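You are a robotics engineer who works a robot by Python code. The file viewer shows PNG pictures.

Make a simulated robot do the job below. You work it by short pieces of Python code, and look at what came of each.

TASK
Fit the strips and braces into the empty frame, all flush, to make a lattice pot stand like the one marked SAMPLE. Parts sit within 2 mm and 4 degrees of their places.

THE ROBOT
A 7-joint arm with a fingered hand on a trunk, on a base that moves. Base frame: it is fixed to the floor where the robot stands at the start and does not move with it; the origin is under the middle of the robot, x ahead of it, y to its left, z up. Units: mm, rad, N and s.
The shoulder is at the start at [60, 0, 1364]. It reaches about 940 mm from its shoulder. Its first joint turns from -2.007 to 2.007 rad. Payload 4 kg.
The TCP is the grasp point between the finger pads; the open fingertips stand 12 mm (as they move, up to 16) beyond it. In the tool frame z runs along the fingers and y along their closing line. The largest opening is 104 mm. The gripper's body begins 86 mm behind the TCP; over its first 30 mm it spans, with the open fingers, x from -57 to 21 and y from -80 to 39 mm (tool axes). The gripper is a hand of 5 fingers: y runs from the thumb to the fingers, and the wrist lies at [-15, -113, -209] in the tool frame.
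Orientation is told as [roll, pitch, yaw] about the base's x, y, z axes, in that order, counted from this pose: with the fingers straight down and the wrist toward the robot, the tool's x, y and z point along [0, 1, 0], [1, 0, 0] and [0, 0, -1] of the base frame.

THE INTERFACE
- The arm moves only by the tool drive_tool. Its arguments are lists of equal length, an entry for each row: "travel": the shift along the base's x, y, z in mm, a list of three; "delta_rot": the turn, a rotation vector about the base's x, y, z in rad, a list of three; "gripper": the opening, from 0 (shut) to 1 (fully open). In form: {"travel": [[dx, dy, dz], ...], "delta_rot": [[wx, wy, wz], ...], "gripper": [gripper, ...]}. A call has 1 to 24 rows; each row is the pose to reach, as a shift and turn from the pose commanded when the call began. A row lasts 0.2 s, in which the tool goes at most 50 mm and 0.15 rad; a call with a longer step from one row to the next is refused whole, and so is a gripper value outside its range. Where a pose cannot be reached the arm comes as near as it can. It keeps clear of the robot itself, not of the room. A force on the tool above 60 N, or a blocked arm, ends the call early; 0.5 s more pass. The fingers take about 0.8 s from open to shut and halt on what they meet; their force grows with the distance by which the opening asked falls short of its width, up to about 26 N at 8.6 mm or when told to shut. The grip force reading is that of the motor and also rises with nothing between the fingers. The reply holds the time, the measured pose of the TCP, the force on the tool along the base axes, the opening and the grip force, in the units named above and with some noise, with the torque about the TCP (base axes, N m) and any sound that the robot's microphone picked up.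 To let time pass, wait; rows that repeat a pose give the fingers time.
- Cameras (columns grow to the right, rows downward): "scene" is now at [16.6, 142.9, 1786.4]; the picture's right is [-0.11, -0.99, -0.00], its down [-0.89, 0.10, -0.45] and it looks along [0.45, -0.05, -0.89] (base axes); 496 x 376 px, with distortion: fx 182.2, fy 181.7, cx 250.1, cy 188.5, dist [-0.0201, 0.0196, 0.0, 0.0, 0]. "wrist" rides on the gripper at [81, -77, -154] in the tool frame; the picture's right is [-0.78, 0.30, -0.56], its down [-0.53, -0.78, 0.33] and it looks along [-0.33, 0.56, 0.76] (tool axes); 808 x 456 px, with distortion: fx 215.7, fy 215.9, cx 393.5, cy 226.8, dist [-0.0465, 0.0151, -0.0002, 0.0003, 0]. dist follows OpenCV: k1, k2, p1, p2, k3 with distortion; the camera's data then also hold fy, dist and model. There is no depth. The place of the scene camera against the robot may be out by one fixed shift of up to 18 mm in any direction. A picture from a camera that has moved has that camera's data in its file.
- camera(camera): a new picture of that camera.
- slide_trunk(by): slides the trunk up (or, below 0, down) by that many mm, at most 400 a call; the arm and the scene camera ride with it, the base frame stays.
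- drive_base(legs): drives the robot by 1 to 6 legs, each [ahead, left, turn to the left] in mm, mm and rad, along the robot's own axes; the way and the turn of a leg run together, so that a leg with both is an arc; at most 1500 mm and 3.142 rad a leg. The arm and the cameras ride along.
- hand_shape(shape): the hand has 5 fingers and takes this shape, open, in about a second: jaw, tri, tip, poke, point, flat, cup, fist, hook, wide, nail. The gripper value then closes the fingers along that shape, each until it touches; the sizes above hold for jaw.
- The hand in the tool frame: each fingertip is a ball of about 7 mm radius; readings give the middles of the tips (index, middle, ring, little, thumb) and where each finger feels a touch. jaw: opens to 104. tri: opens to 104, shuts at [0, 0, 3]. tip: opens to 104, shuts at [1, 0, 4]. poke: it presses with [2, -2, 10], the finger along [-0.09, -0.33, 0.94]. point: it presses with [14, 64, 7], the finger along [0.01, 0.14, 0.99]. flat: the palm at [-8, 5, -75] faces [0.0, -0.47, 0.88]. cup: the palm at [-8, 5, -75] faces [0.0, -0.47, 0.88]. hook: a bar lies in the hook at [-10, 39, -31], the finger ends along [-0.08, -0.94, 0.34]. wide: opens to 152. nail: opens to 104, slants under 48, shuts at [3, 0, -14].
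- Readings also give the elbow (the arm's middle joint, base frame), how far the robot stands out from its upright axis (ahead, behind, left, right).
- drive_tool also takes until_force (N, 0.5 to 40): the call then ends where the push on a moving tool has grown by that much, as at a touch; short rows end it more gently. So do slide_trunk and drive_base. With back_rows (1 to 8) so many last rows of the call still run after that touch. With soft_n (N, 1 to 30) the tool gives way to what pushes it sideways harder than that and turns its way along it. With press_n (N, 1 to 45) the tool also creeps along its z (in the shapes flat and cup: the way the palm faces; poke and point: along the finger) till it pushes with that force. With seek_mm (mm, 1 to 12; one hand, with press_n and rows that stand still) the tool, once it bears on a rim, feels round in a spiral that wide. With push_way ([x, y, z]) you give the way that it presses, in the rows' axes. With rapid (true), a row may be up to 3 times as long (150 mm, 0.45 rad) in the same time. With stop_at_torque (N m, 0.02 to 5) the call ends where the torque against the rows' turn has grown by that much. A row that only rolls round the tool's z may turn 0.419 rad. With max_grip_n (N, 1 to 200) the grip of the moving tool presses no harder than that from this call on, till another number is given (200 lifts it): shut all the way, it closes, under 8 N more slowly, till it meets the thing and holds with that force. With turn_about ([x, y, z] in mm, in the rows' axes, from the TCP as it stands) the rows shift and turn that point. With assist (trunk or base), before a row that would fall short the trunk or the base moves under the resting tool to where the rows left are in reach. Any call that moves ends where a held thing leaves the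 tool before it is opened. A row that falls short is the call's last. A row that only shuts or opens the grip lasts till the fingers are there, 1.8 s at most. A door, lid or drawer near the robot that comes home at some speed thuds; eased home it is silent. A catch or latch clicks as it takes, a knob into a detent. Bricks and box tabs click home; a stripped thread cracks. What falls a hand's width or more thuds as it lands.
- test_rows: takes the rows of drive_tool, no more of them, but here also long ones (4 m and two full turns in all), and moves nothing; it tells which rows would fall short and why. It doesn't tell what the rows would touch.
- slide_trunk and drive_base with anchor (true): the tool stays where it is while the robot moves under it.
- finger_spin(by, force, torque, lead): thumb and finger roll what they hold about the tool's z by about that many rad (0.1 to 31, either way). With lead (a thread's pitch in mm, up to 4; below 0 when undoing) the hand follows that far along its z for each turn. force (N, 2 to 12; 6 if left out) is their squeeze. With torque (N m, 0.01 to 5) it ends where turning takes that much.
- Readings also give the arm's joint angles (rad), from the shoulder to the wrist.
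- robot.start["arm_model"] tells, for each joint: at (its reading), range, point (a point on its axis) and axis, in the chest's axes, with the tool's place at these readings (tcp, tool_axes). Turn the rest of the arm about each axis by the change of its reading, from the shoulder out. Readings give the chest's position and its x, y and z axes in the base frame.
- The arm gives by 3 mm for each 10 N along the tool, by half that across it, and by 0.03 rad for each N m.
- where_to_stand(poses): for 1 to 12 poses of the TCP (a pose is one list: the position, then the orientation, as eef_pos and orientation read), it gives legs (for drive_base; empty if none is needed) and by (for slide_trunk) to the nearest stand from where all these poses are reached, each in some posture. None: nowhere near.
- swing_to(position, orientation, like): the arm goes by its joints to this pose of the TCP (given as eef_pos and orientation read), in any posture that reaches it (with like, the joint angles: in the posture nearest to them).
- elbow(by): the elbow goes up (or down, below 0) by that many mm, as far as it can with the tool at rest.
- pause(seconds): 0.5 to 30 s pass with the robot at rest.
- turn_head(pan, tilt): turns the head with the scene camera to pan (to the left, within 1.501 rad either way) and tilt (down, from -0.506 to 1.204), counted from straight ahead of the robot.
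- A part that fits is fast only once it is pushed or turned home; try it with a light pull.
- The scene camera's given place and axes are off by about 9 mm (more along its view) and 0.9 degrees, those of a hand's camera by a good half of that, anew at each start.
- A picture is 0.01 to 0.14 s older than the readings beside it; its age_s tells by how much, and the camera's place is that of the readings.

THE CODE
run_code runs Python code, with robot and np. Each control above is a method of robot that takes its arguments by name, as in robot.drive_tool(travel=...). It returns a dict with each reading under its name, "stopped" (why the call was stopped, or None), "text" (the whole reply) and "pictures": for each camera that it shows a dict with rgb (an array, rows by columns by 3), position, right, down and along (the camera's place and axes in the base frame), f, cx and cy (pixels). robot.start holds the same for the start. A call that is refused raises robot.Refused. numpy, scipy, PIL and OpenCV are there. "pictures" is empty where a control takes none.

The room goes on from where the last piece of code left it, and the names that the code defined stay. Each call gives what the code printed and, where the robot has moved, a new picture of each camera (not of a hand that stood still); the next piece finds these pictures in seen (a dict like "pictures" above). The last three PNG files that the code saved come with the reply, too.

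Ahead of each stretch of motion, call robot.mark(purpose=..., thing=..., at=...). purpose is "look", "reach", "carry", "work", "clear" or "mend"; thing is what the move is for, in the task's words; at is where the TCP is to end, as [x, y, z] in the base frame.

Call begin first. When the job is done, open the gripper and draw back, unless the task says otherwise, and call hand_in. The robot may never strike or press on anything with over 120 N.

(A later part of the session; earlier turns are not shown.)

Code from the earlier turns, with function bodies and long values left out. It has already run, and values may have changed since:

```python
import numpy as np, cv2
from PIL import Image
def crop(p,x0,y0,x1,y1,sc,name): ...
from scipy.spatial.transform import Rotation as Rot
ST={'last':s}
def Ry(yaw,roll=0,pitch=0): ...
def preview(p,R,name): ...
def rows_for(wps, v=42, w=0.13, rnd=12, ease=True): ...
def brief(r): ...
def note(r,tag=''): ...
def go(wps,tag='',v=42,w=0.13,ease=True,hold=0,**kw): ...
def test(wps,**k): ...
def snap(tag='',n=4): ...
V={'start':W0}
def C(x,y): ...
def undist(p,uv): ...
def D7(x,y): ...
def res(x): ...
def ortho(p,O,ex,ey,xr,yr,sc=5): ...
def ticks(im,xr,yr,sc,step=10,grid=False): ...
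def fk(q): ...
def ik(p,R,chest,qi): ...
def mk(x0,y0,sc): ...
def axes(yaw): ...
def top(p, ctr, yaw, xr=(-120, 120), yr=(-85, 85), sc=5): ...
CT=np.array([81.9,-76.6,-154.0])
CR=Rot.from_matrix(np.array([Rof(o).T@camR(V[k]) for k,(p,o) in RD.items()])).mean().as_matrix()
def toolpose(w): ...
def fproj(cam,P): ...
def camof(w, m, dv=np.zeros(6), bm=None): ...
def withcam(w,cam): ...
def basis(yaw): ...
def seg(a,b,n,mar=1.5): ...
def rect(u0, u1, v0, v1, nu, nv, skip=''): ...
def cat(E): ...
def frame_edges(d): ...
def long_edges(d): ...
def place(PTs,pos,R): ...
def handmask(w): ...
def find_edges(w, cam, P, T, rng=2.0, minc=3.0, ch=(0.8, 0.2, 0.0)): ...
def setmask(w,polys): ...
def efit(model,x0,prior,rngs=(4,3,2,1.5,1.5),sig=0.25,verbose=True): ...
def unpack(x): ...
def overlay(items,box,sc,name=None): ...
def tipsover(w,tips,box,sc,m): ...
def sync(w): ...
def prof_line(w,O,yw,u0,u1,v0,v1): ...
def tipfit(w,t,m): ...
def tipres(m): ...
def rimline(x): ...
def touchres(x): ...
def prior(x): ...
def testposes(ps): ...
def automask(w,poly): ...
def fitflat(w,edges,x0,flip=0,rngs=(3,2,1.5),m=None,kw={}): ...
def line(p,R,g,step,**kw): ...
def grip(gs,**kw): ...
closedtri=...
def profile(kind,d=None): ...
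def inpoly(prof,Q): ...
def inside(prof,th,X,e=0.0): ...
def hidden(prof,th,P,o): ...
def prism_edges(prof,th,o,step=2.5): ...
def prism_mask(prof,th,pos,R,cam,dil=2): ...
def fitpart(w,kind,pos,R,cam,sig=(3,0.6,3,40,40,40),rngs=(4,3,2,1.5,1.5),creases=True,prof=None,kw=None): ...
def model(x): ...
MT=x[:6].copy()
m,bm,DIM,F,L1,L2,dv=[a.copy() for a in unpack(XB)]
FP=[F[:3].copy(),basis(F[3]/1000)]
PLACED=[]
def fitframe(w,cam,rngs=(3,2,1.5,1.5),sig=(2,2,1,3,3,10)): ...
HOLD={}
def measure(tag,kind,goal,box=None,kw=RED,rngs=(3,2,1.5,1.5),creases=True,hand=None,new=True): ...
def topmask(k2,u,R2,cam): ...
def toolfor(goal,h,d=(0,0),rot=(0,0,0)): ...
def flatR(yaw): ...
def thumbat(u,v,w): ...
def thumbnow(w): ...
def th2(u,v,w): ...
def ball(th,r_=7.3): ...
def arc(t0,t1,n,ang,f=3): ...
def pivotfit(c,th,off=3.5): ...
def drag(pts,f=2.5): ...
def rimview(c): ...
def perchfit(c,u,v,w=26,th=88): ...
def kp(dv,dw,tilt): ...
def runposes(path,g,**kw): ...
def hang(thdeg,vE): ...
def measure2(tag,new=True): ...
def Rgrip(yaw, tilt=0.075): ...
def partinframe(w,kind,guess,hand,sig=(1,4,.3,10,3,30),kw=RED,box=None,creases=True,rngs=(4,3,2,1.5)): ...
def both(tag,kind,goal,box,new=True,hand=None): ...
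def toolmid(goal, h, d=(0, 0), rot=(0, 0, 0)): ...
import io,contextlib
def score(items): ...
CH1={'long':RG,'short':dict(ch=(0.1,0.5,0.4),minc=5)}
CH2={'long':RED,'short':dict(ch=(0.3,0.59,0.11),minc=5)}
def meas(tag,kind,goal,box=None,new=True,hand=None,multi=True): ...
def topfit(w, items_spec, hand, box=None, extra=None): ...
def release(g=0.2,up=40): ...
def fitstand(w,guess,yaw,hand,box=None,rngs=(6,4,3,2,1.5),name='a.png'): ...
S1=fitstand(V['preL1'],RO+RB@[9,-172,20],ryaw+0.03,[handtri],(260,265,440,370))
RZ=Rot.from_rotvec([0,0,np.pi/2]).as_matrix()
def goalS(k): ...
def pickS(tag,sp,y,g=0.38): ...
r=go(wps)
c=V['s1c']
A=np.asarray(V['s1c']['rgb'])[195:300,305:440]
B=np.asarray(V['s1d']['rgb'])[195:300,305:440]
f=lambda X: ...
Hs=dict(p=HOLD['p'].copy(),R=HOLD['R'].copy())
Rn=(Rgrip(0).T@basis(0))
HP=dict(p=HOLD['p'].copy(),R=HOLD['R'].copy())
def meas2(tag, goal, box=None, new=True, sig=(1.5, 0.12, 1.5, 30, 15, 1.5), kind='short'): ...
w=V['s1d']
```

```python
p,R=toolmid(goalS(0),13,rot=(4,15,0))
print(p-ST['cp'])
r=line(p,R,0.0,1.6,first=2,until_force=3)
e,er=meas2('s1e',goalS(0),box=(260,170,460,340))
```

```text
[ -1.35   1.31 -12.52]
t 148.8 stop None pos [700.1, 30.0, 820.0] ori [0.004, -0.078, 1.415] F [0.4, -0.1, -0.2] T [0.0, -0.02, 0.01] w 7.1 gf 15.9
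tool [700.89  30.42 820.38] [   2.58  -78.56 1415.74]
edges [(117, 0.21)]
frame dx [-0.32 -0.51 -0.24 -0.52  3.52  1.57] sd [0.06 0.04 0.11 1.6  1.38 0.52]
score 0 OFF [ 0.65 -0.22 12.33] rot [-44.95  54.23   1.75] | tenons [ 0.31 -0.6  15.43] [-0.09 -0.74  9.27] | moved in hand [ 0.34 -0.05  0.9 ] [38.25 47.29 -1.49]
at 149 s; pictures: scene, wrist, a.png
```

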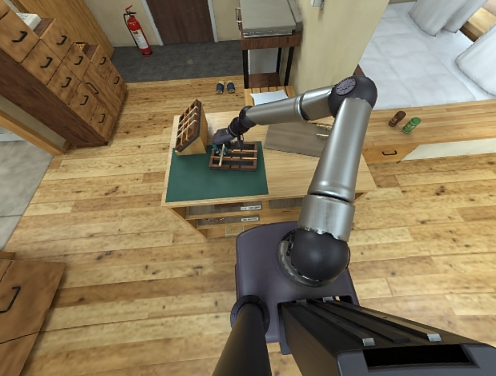

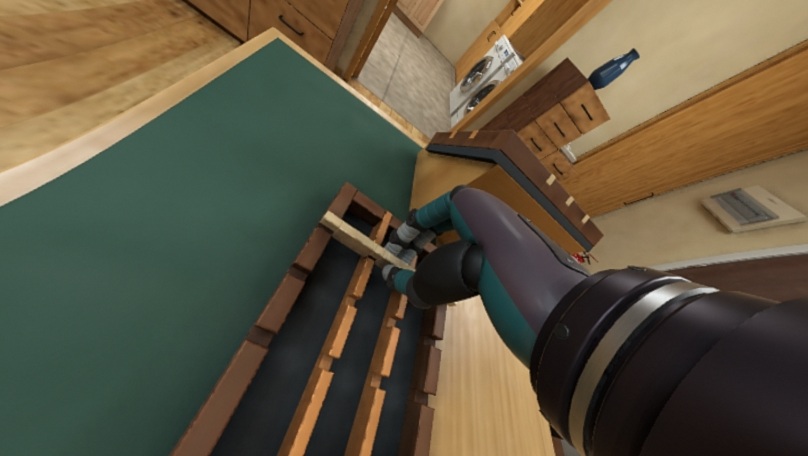

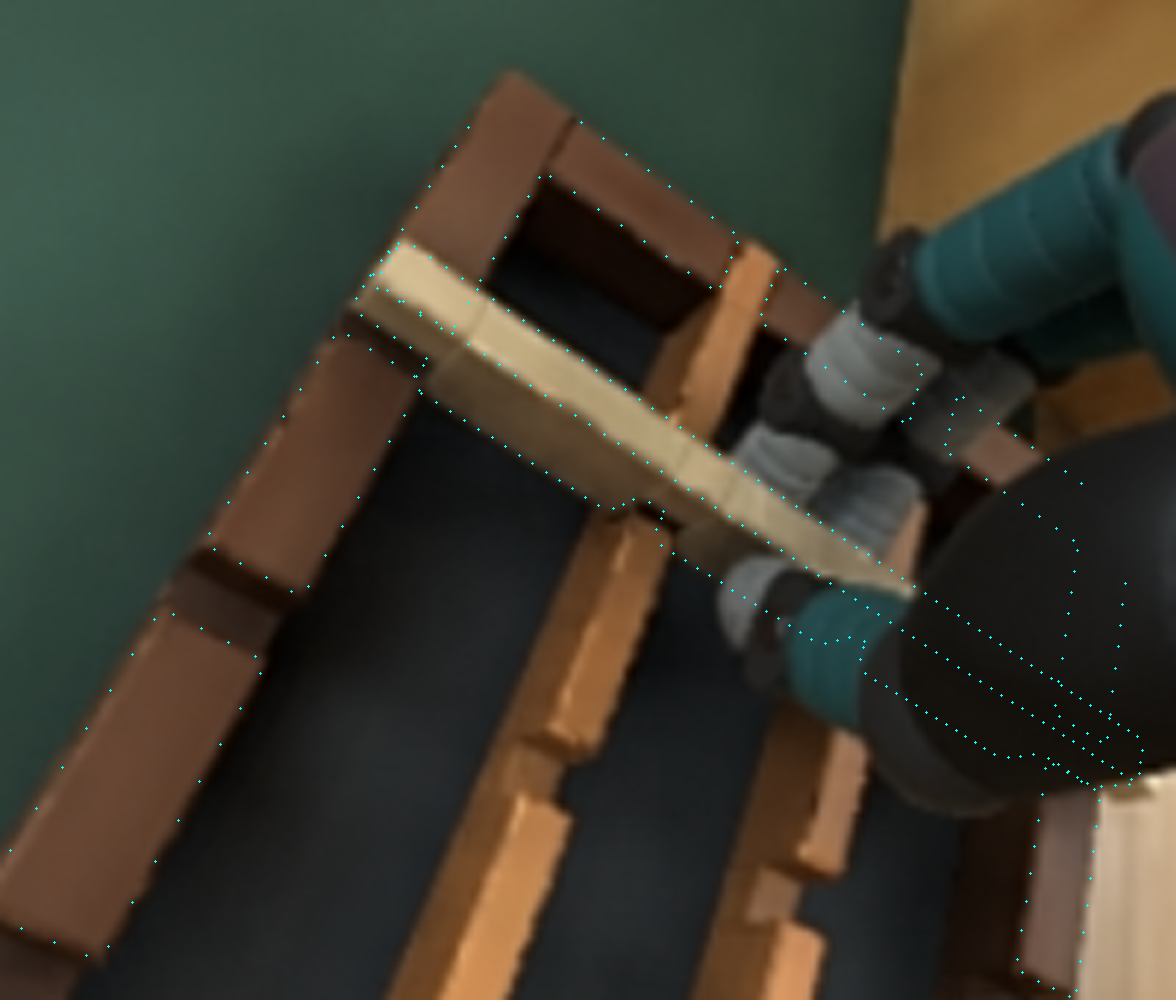

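```python
def pair(t1,t2,box=(305,195,440,300),sc=9):
    x0,y0,x1,y1=box
    f=lambda X:cv2.resize(np.asarray(X,np.float32)[y0:y1,x0:x1],None,fx=sc,fy=sc,interpolation=cv2.INTER_CUBIC).clip(0,255).astype(np.uint8)
    Image.fromarray(f(V[t1]['rgb'])).save('a.png'); Image.fromarray(f(V[t2]['rgb'])).save('b.png')
pair('s1d','s1e'); print(r['fingertips'],r.get('touch'))
```

```text
[[8.3, 9.1, 3.4], [-9.1, 8.2, 3.0], [-25.0, -4.3, -65.3], [-36.8, -5.6, -71.0], [1.5, -8.9, 1.9]] [[9.1, 4.7, 2.6], [-8.1, 4.1, 2.6], None, None, [0.9, -2.7, 2.2]]
at 149 s; pictures: a.png, b.png
```

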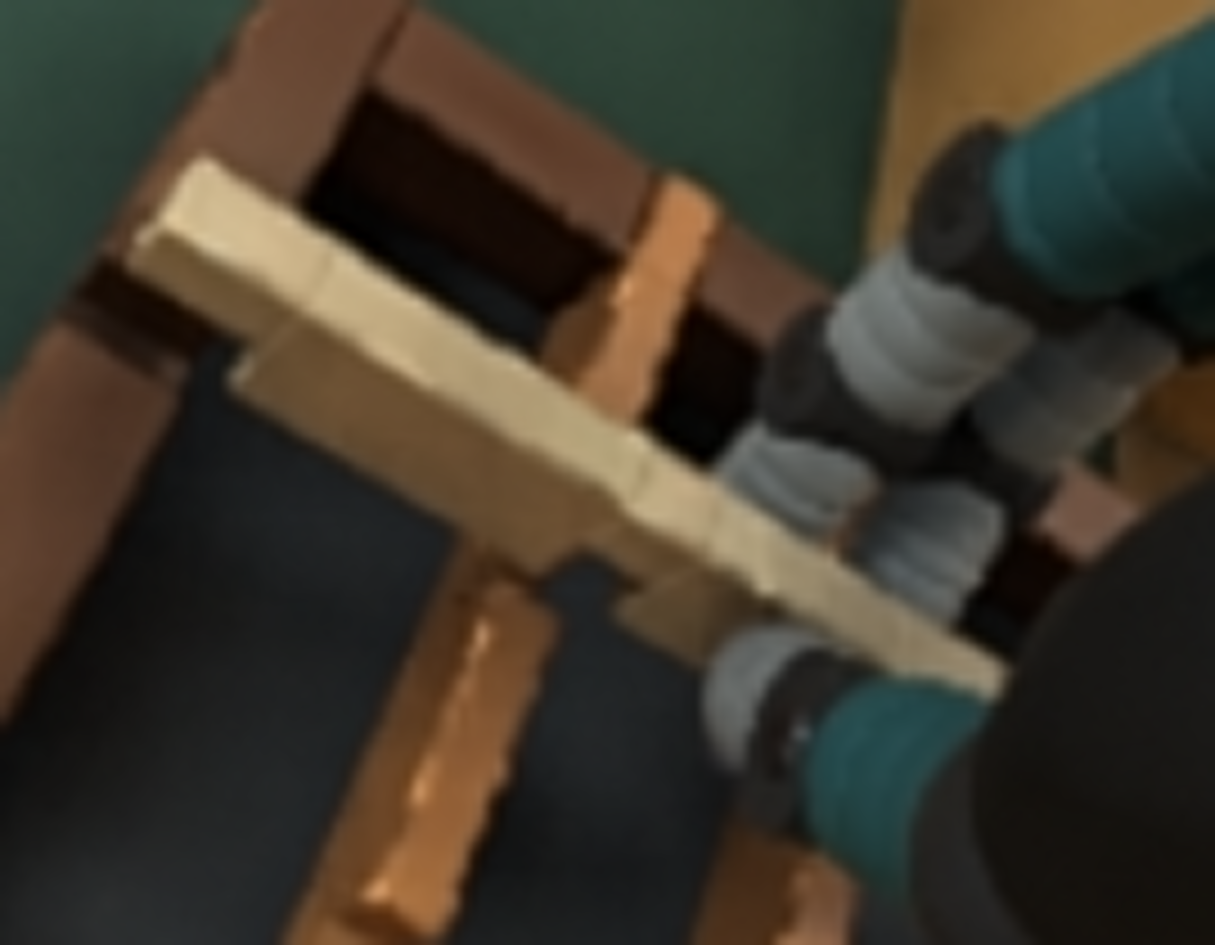

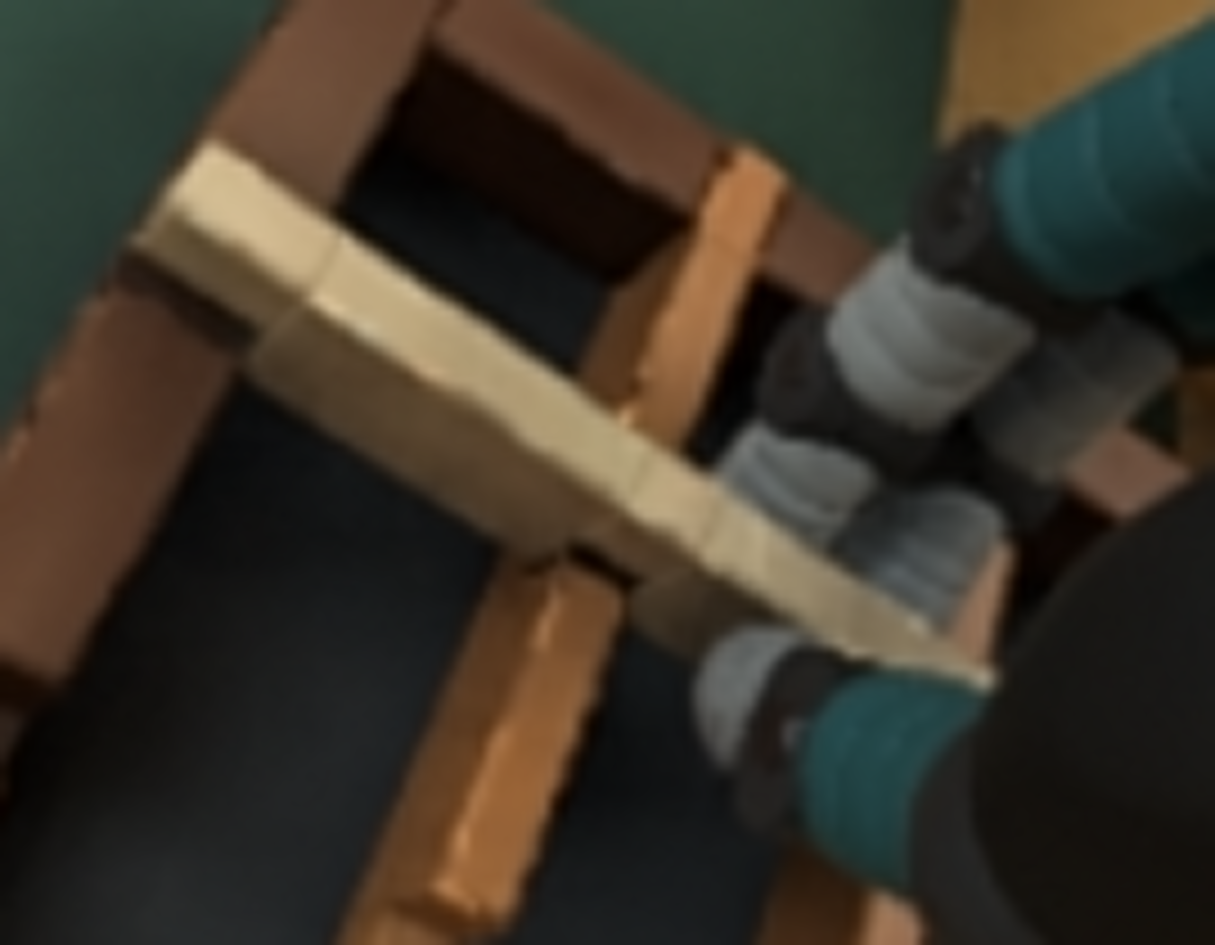

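```python
e,er=meas2('s1e',goalS(0),new=False,sig=(1.5,0.4,1.5,30,2,30)); Hy=dict(HOLD)
e,er=meas2('s1e',goalS(0),new=False,sig=(1.5,0.4,1.5,30,30,30)); Hm=dict(HOLD)
e,er=meas2('s1e',goalS(0),new=False); Hp=dict(HOLD)
crop(V['s1e'],310,200,400,280,13,'a.png')
```

```text
tool [700.89  30.42 820.38] [   2.58  -78.56 1415.74]
edges [(117, 0.21)]
frame dx [-0.32 -0.51 -0.23 -0.46  3.56  1.55] sd [0.06 0.04 0.12 1.6  1.37 0.53]
score 0 OFF [ 1.42 -0.41 13.56] rot [  3.08  49.78 -27.82] | tenons [-0.99 -0.34 13.41] [ 2.83 -0.4  13.74] | moved in hand [ 0.53 -0.73 -0.4 ] [ 33.74  -1.03 -30.68]
tool [700.89  30.42 820.38] [   2.58  -78.56 1415.74]
edges [(117, 0.21)]
frame dx [-0.32 -0.51 -0.23 -0.46  3.56  1.55] sd [0.06 0.04 0.12 1.6  1.37 0.53]
score 0 OFF [ 1.18 -0.45 13.23] rot [ 16.47  45.63 -35.72] | tenons [-1.75 -0.23 12.17] [ 3.2  -0.33 14.32] | moved in hand [ 0.57 -0.51 -0.06] [ 29.56 -14.47 -38.47]
tool [700.89  30.42 820.38] [   2.58  -78.56 1415.74]
edges [(117, 0.21)]
frame dx [-0.32 -0.51 -0.24 -0.52  3.52  1.57] sd [0.06 0.04 0.11 1.6  1.38 0.52]
score 0 OFF [ 0.65 -0.22 12.33] rot [-44.95  54.23   1.75] | tenons [ 0.31 -0.6  15.43] [-0.09 -0.74  9.27] | moved in hand [ 0.34 -0.05  0.9 ] [38.25 47.29 -1.49]
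at 149 s; pictures: a.png
```

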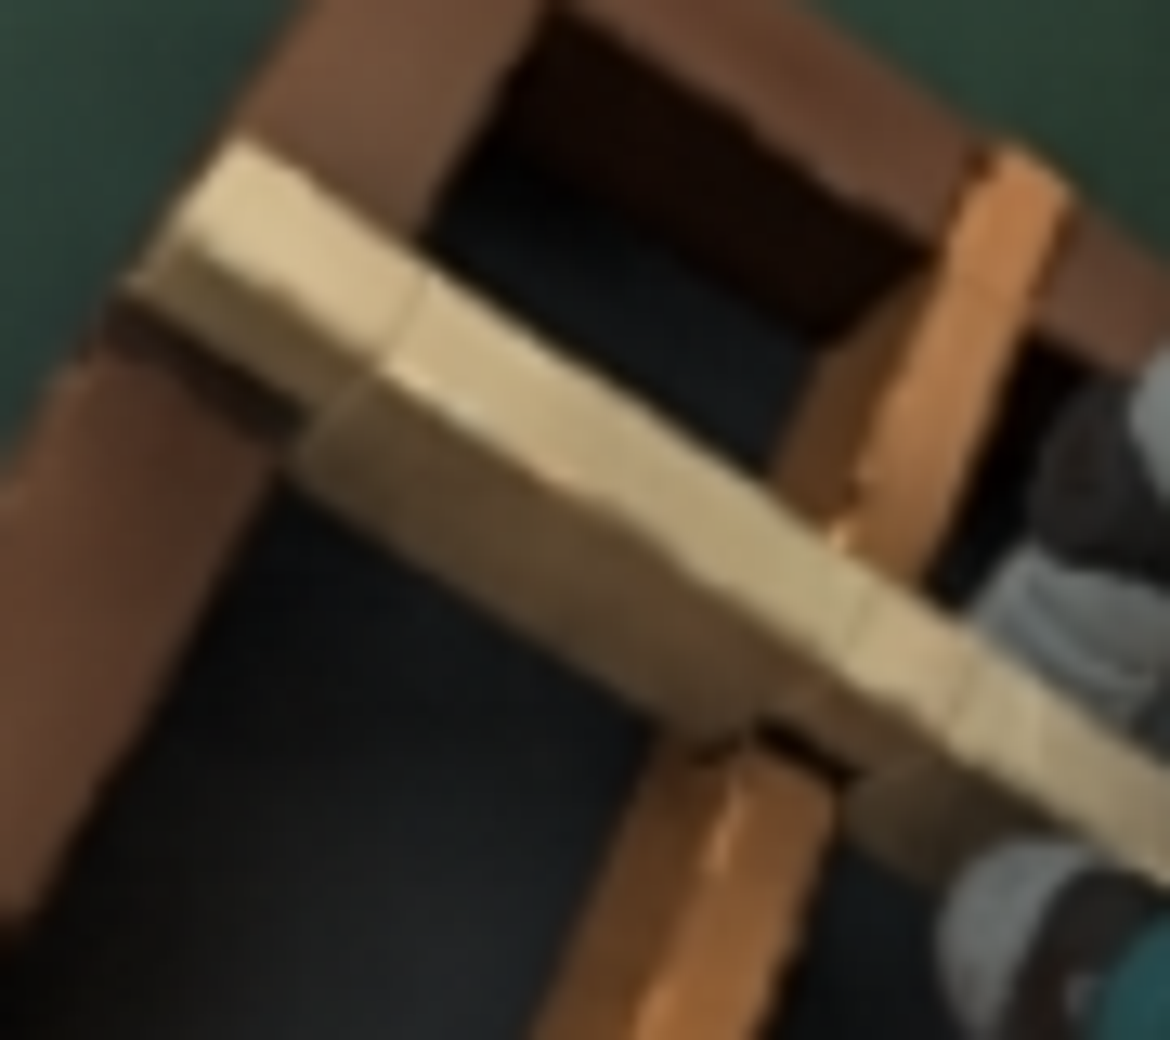

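```python
from scipy.ndimage import map_coordinates, gaussian_filter
def shift(t1,t2,poly,rng=2):
    m=np.zeros((456,808),np.uint8); cv2.fillPoly(m,[np.round(np.array(poly)).astype(np.int32)],1); yy,xx=np.nonzero(m)
    g=lambda t:(lambda I:gaussian_filter(I,0.5)-gaussian_filter(I,2.5))(np.log(np.asarray(V[t]['rgb'],float).mean(2)+15))
    A,B=g(t1),g(t2); a=A[yy,xx]; best=[]
    for dx in np.arange(-rng,rng+.01,.1):
        for dy in np.arange(-rng,rng+.01,.1):
            b=map_coordinates(B[170:330,290:470],[yy+dy-170,xx+dx-290],order=3); best.append((np.corrcoef(a,b)[0,1],dx,dy))
    return np.array(max(best))
Z=lambda P:[(305+x/9,195+y/9) for x,y in P]
pat=dict(index=Z([(740,470),(775,425),(870,465),(835,525)]),indexjoint=Z([(775,370),(830,300),(900,260),(1020,330),(920,420),(830,440)]),
 middle=Z([(865,545),(900,490),(985,510),(950,600)]),thumb=Z([(715,690),(760,635),(830,650),(870,700),(820,800),(750,780)]),thumb2=Z([(820,720),(880,690),(960,700),(890,850),(820,800)]))
for k,p in pat.items(): print(k,shift('s1c','s1d',p,1),shift('s1d','s1e',p))
cam=(CT,CR)
for nm,t in(('index',[8,9,0]),('middle',[-8,9,0]),('thumb',[0,-8,0])):
    t=np.array(t,float); print(nm,[ (fproj(cam,np.array([t+d]))-fproj(cam,np.array([t])))[0] for d in np.eye(3)])
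```

```text
index [0.91 0.3  0.1 ] [0.99 0.   0.  ]
indexjoint [ 0.88 -0.1  -0.  ] [0.97 0.1  0.  ]
middle [ 0.83 -1.   -1.  ] [0.74 2.   2.  ]
thumb [ 0.93  0.3  -0.2 ] [ 0.97 -0.7  -0.4 ]
thumb2 [ 0.82 -0.5   0.6 ] [ 0.96 -0.4  -1.  ]
index [array([-0.89, -0.56]), array([ 0.34, -0.96]), array([-0.62,  0.27])]
middle [array([-0.84, -0.53]), array([ 0.3 , -0.96]), array([-0.65,  0.23])]
thumb [array([-0.92, -0.54]), array([ 0.35, -1.06]), array([-0.64,  0.19])]
at 149 s; pictures: none, as the robot has not moved
```

```python
x0,y0,x1,y1=380,228,430,280
f=lambda t:np.clip(cv2.resize(np.asarray(V[t]['rgb'],np.float32)[y0:y1,x0:x1],None,fx=12,fy=12,interpolation=cv2.INTER_CUBIC)*1.3,0,255).astype(np.uint8)
A,B=f('s1d'),f('s1e')
for I in (A,B):
    I[::60,:]=(I[::60,:]*0.6+np.array([0,100,0])).astype(np.uint8); I[:,::60]=(I[:,::60]*0.6+np.array([0,100,0])).astype(np.uint8)
Image.fromarray(np.hstack([A,B])).save('a.png')
for k,p in dict(mid=Z([(850,540),(885,475),(940,470),(1000,510),(975,560),(940,590)]),midjoint=Z([(885,480),(960,420),(1060,330),(1130,330),(1150,380),(1040,460),(1030,500),(960,490)])).items(): print(k,shift('s1d','s1e',p))
```

```text
mid [0.85 0.   0.4 ]
midjoint [0.93 0.   0.6 ]
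at 149 s; pictures: a.png
```

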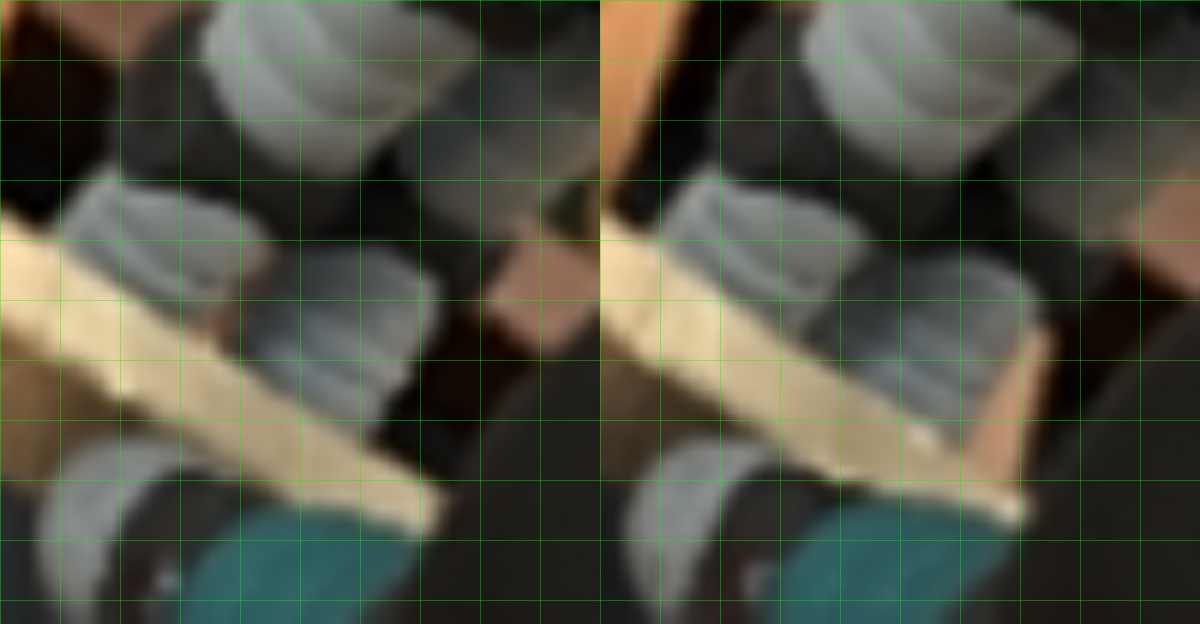

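```python
HP['p']=HP['p']+[0,-0.5,0]
e,er=meas2('s1e',goalS(0),new=False,sig=(1.5,0.12,1.5,30,2,30))
HP=dict(p=HOLD['p'].copy(),R=HOLD['R'].copy())
p,R=toolmid(goalS(0),11.8,rot=(2,25,0)); print(p-ST['cp'])
r=line(p,R,0.0,0.7,until_force=3)
e,er=meas2('s1f',goalS(0),box=(260,170,460,340),sig=(1.5,0.2,1.5,30,3,30))
print('index',shift('s1e','s1f',pat['index'],1),'mid',shift('s1e','s1f',Z([(885,480),(960,420),(1060,330),(1130,330),(1150,380),(1040,460),(1030,500),(960,490)]),1),'thumb',shift('s1e','s1f',pat['thumb'],1))
```

```text
tool [700.89  30.42 820.38] [   2.58  -78.56 1415.74]
edges [(117, 0.21)]
frame dx [-0.32 -0.51 -0.23 -0.46  3.56  1.55] sd [0.06 0.04 0.12 1.6  1.37 0.53]
score 0 OFF [ 1.23 -0.41 13.28] rot [  2.93  49.63 -27.53] | tenons [-1.16 -0.34 13.14] [ 2.63 -0.4  13.45] | moved in hand [ 0.52 -0.07 -0.11] [ 33.59  -0.88 -30.39]
[ 0.54  0.8  -1.46]
t 150.0 stop None pos [701.1, 32.2, 818.2] ori [0.011, -0.059, 1.443] F [0.4, -0.7, 0.4] T [-0.03, 0.03, -0.02] w 7.1 gf 16.4
tool [701.1   31.71 817.8 ] [   9.14  -57.27 1444.49]
edges [(121, 0.19)]
frame dx [-0.89 -0.95 -0.85 -2.92  3.15  1.82] sd [0.05 0.03 0.1  1.61 1.37 0.43]
score 0 OFF [ 0.5  -0.04 11.28] rot [-0.39 28.31 -7.7 ] | tenons [-0.31 -0.04 11.32] [ 0.74 -0.05 11.25] | moved in hand [ 0.07 -0.09  0.03] [-0.26 -1.04 -8.96]
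index [ 1. -0. -0.] mid [ 0.98 -0.    0.2 ] thumb [ 0.99 -0.2  -0.  ]
at 150 s; pictures: scene, wrist, a.png
```

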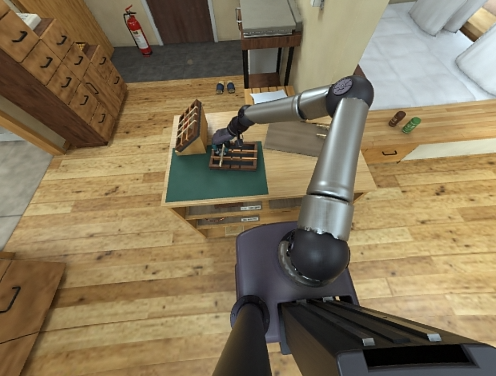

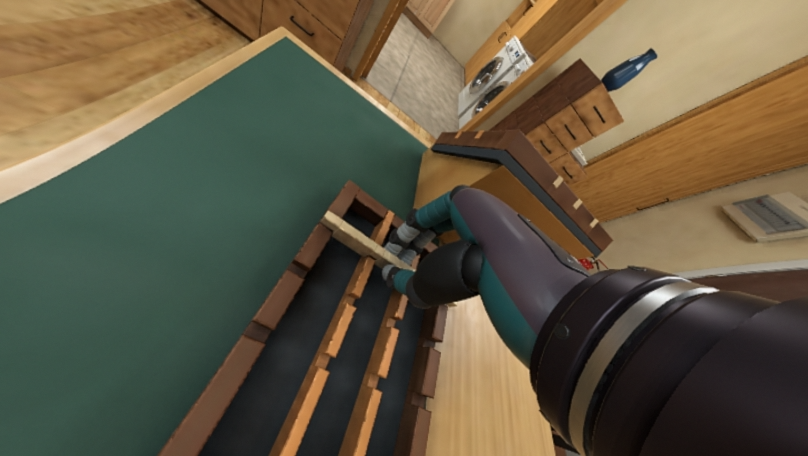

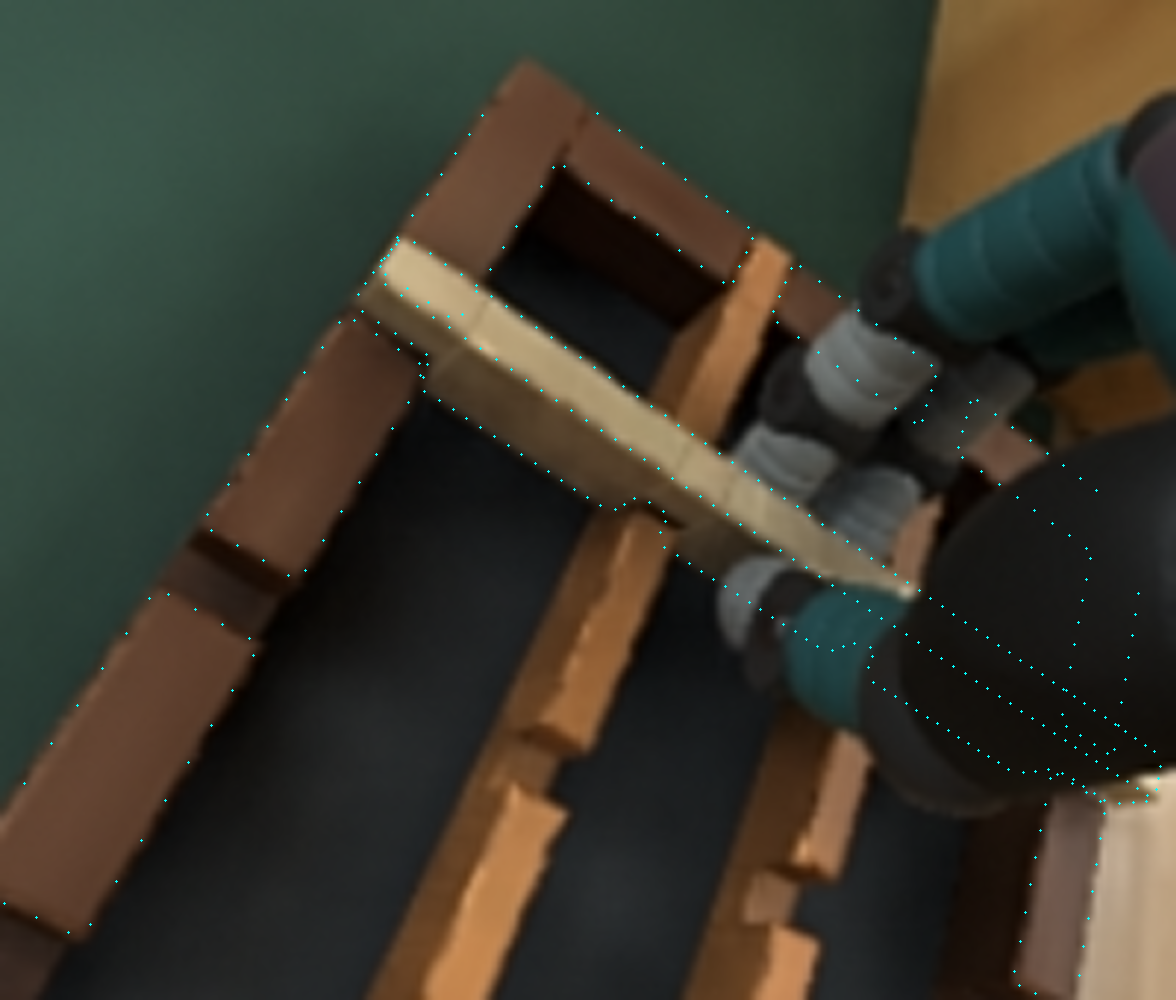

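```python
HP=dict(p=HOLD['p'].copy(),R=HOLD['R'].copy())
p,R=toolmid(goalS(0),2.0,rot=(0,25,2)); print(p-ST['cp'])
r=line(p,R,0.0,1.0,first=1,until_force=4)
e,er=meas2('s1g',goalS(0),box=(270,180,480,340),sig=(1.5,0.2,1.5,30,10,10))
```

```text
[ 0.07  0.25 -9.28]
t 152.5 stop stopped in row 10: the force on the tool changed by as much as was asked; the commanded pose now lies on the row's line, as far along as the tool got pos [700.7, 32.0, 811.1] ori [0.01, -0.056, 1.454] F [-2.7, 0.7, 0.3] T [0.0, -0.05, 0.02] w 7.5 gf 15.8
tool [702.3   31.58 811.45] [  10.05  -56.44 1453.07]
edges [(112, 0.24)]
frame dx [-0.19  0.53 -0.54 -0.86  4.03 -1.4 ] sd [0.06 0.03 0.12 1.69 1.52 0.5 ]
score 0 OFF [-0.37 -0.84  4.41] rot [16.6  44.03 35.  ] | tenons [ 1.57 -0.63  3.22] [-3.19 -0.74  5.61] | moved in hand [0.37 0.11 0.18] [ 17.41 -19.75  31.2 ]
at 153 s; pictures: scene, wrist, a.png
```

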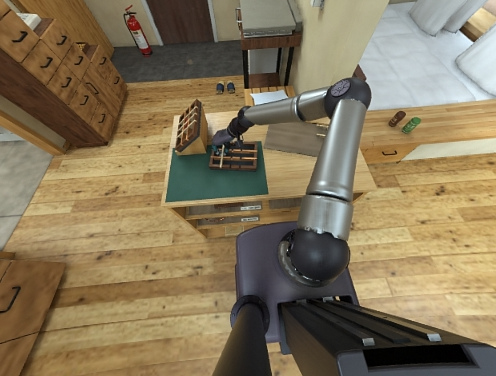

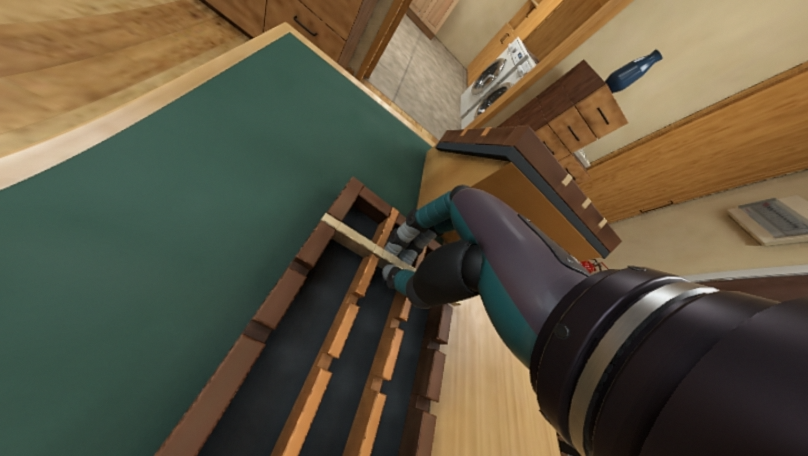

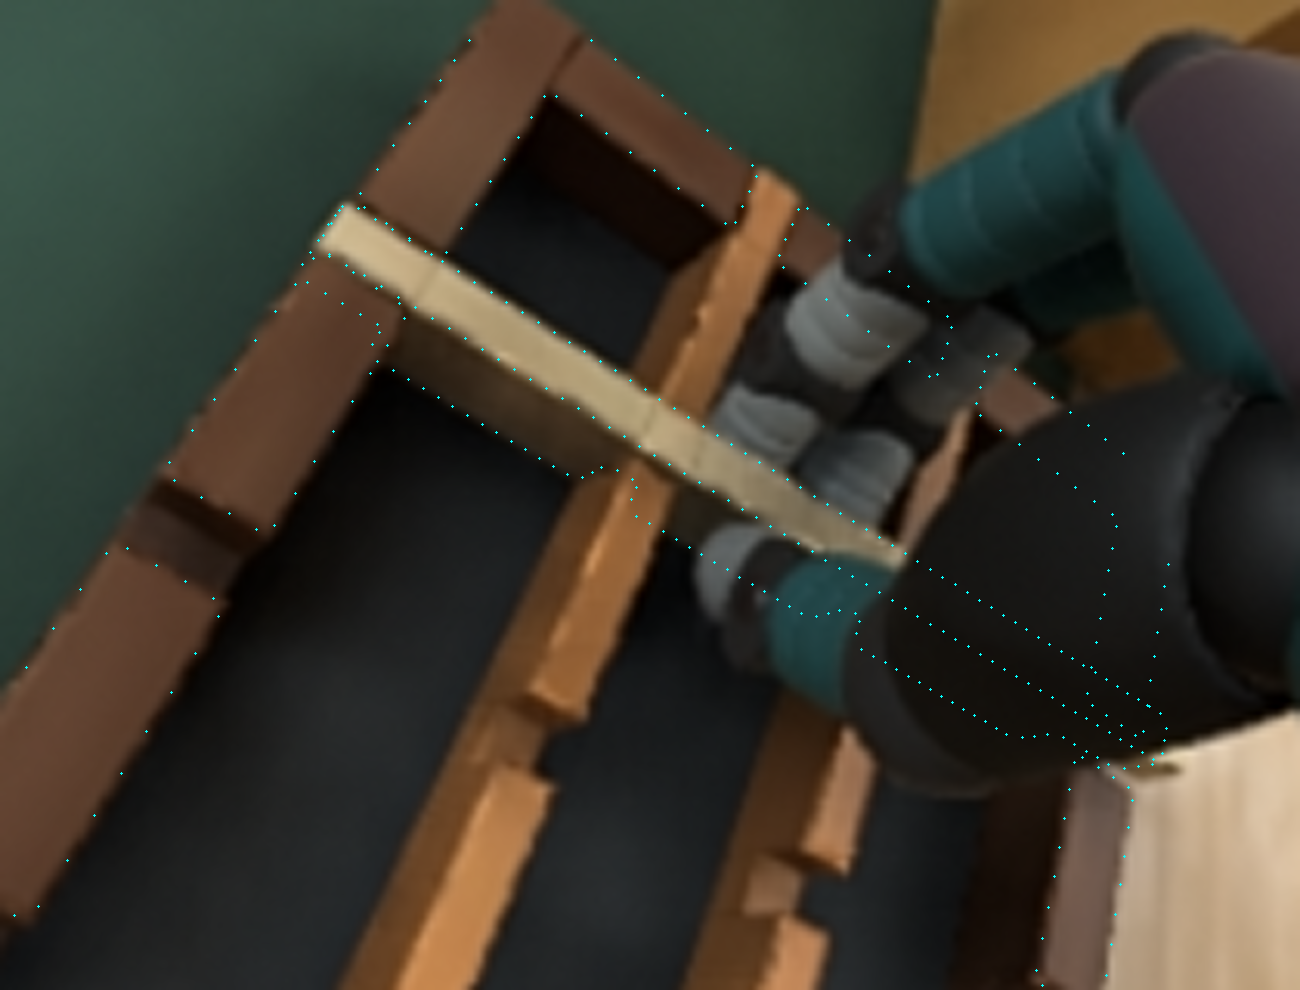

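```python
w=V['s1g']; cam=camof(w,MT); fp,fR=HOLD['f']; setmask(w,closedtri)
print(closedtri)
g0=goalS(0)
Rg=fR@Rot.from_rotvec([0.065,0.025,0]).as_matrix()@RZ; pg=fp+fR@(g0[0]+[0.2,-0.8,5])
pos,R,it=fitpart(w,'short',pg,Rg,cam,sig=(1.5,0.3,2,30,30,2),rngs=(2,1.5,1.2),kw=CH2['short'])
print(fR.T@(pos-fp)-g0[0],1000*Rot.from_matrix(fR.T@R@RZ.T).as_rotvec(),[fR.T@(pos+R@[sg*68.6,0,-10]-fp)-(g0[0]+RZ@[sg*68.6,0,-10]) for sg in(-1,1)])
fe=(w,cam,*place(frame_edges(DIM),fp,fR),{})
overlay(it+[fe],(430,280,475,325),22,'a.png'); crop(w,430,280,475,325,22,'b.png'); overlay(it+[fe],(305,195,420,290),10,'c.png')
```

```text
[[(384.3888888888889, 246.83333333333331), (388.83333333333337, 236.16666666666669), (395.05555555555554, 228.38888888888889), (404.3888888888889, 222.83333333333331), (405.72222222222223, 212.83333333333331), (415.05555555555554, 207.72222222222223), (449.5, 189.94444444444446), (461.72222222222223, 182.83333333333334), (486.16666666666663, 190.61111111111111), (808.3888888888889, 285.05555555555554), (808.3888888888889, 456.1666666666667), (535.0555555555555, 456.1666666666667), (528.3888888888889, 367.27777777777777), (497.27777777777777, 342.83333333333337), (477.27777777777777, 296.16666666666663), (459.5, 301.72222222222223), (435.05555555555554, 309.05555555555554), (419.5, 310.6111111111111), (405.05555555555554, 297.27777777777777), (395.05555555555554, 289.94444444444446), (386.16666666666663, 287.72222222222223), (381.72222222222223, 278.3888888888889), (382.16666666666663, 269.5), (390.6111111111111, 263.72222222222223), (403.94444444444446, 267.72222222222223), (413.94444444444446, 269.94444444444446), (415.05555555555554, 266.16666666666663), (402.83333333333337, 259.5), (395.05555555555554, 253.94444444444446)]]
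edges [(58, 0.11), (30, 0.25)]
part dx [ -0.19  -0.01   0.56  13.19 -15.74   0.06] sd [0.09 0.26 0.47 4.49 4.31 1.96]
[ 0.22 -1.02  5.54] [80.74 38.18  0.29] [array([-0.24,  0.01,  0.05]), array([-0.07, -0.44, 11.11])]
at 153 s; pictures: a.png, b.png, c.png
```

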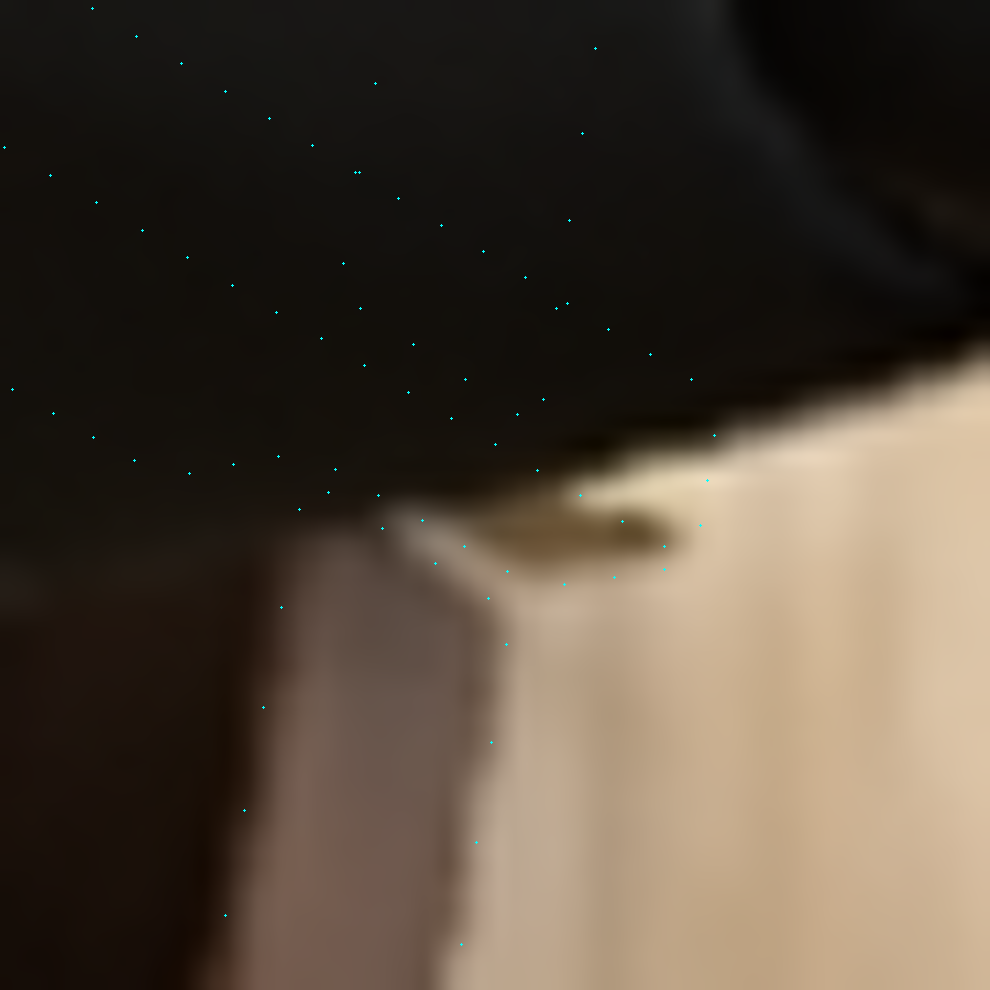

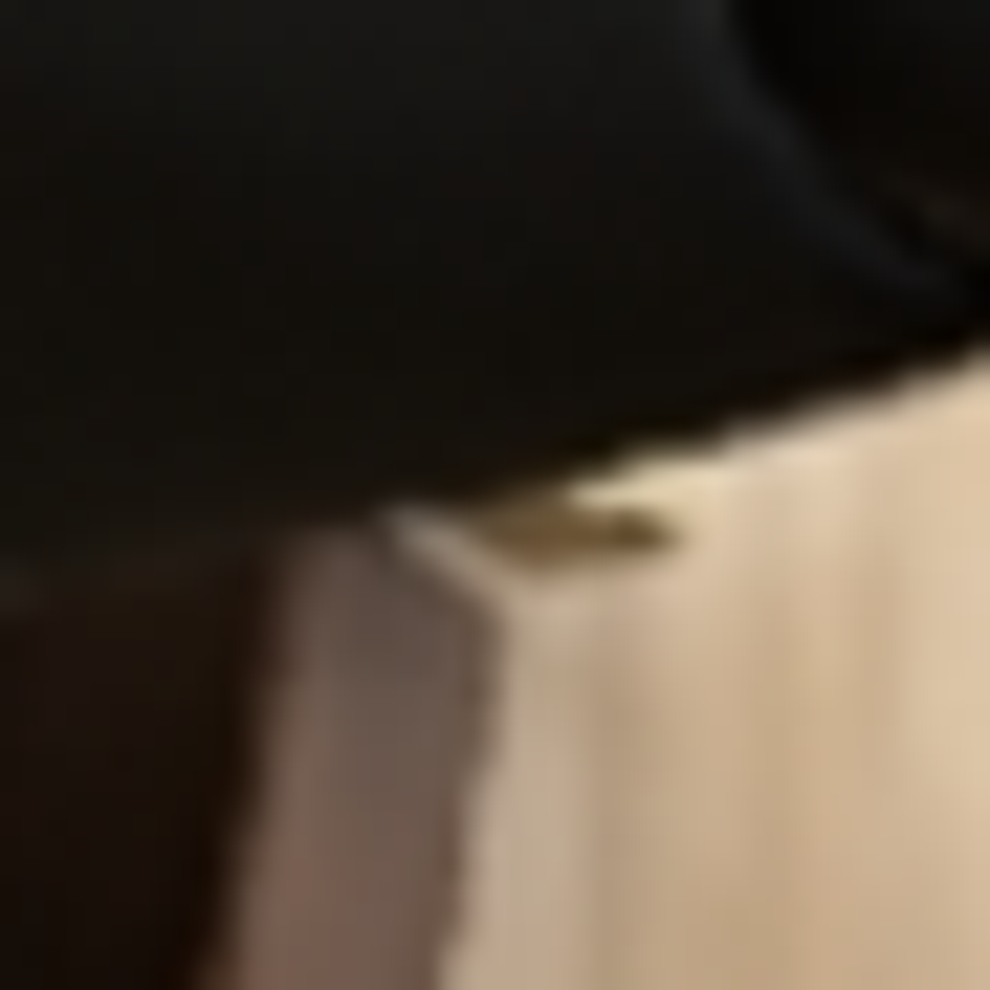

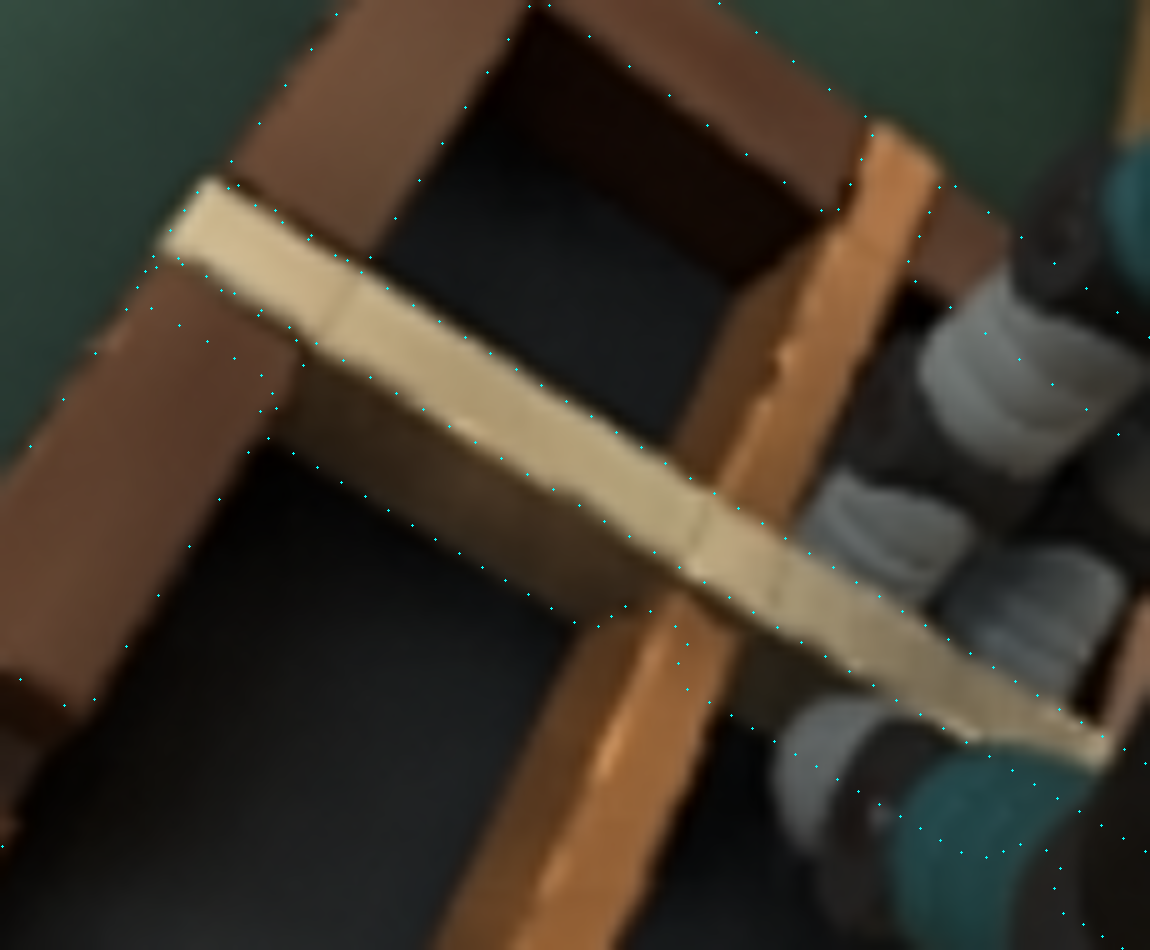

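```python
def rel(rows,g=0.0,**kw):
    # rows: (u,v,w,yaw mrad) in the frame's axes, from the present pose
    p0,R_0=ST['cp'].copy(),ST['cR'].copy()
    return runposes([(p0+FP[1]@np.array(q[:3],float),Rot.from_rotvec([0,0,q[3]/1000]).as_matrix()@R_0) for q in rows],g,**kw)
def meas3(tag,goal,guess,box=None,new=True,sig=(1.5,0.3,3,30,40,2)):
    # a short strip that is already guided by the slots
    w=snap(tag) if new else V[tag]; sync(w); cam=camof(w,MT); setmask(w,closedtri); m0=w['mask'].copy()
    w['mask']=m0|prism_mask(*profile('short'),FP[0]+FP[1]@(goal[0]+[0,0,guess[0][0]]),FP[1]@RZ,cam,4)
    for k2,u,R2 in PLACED: w['mask']|=topmask(k2,u,R2,cam)
    fp,fR,it2=fitframe(w,cam); w['mask']=m0; best=None
    for h,pit in guess:
        with contextlib.redirect_stdout(io.StringIO()):
            pos,R,it=fitpart(w,'short',fp+fR@(goal[0]+[0.2,0,h]),fR@Rot.from_rotvec([pit/1000,0.025,0]).as_matrix()@RZ,cam,sig=sig,rngs=(2.5,1.5,1.2),kw=CH2['short'])
        s=score(it)
        if best is None or s>best[0]: best=(s,pos,R,it)
    s,pos,R,it=best; a,b=toolpose(w); HOLD.update(p=b.T@(pos-a),R=b.T@R,f=(fp,fR))
    print('score %.0f'%s,'OFF',fR.T@(pos-fp)-goal[0],1000*Rot.from_matrix(fR.T@R@RZ.T).as_rotvec(),'tenons',*[fR.T@(pos+R@[sg*68.6,0,-10]-fp)-(goal[0]+RZ@[sg*68.6,0,-10]) for sg in(-1,1)],'in hand',HOLD['p'])
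    if box: overlay(it+it2,box,min(1300/(box[2]-box[0]),1000/(box[3]-box[1])),'a.png')
robot.mark(purpose='work',thing='first short strip',at=[float(x) for x in ST['cp']+[-2,0,-6]])
r=rel([(0.1,-1,0,-2),(0.3,-2,0,-5),(0.5,-2,-1,-8),(0.5,-2,-2,-8),(0.4,-2,-3,-8),(0.3,-1.8,-4,-8),(0.3,-1.7,-5,-8),(0.3,-1.6,-6,-8),(0.3,-1.6,-7,-8)],until_force=8)
meas3('s1h',g0,[(0.5,0),(3,40),(5.5,80)],box=(280,185,480,335))
```

```text
t 154.7 stop None pos [699.6, 32.8, 807.0] ori [0.01, -0.056, 1.444] F [1.2, -1.3, 3.5] T [-0.01, 0.02, -0.02] w 7.6 gf 16.2
tool [701.    32.12 805.07] [   8.83  -55.54 1441.98]
edges [(109, 0.2)]
frame dx [-0.63 -0.24 -1.75  0.52  2.13  1.12] sd [0.05 0.03 0.1  1.58 1.45 0.49]
score 75 OFF [-0.49 -0.5  -0.85] [-8.08 20.16 -0.57] tenons [-0.72 -0.58 -0.29] [-0.65 -0.58 -1.4 ] in hand [-0.67  1.48 -3.8 ]
at 155 s; pictures: scene, wrist, a.png
```

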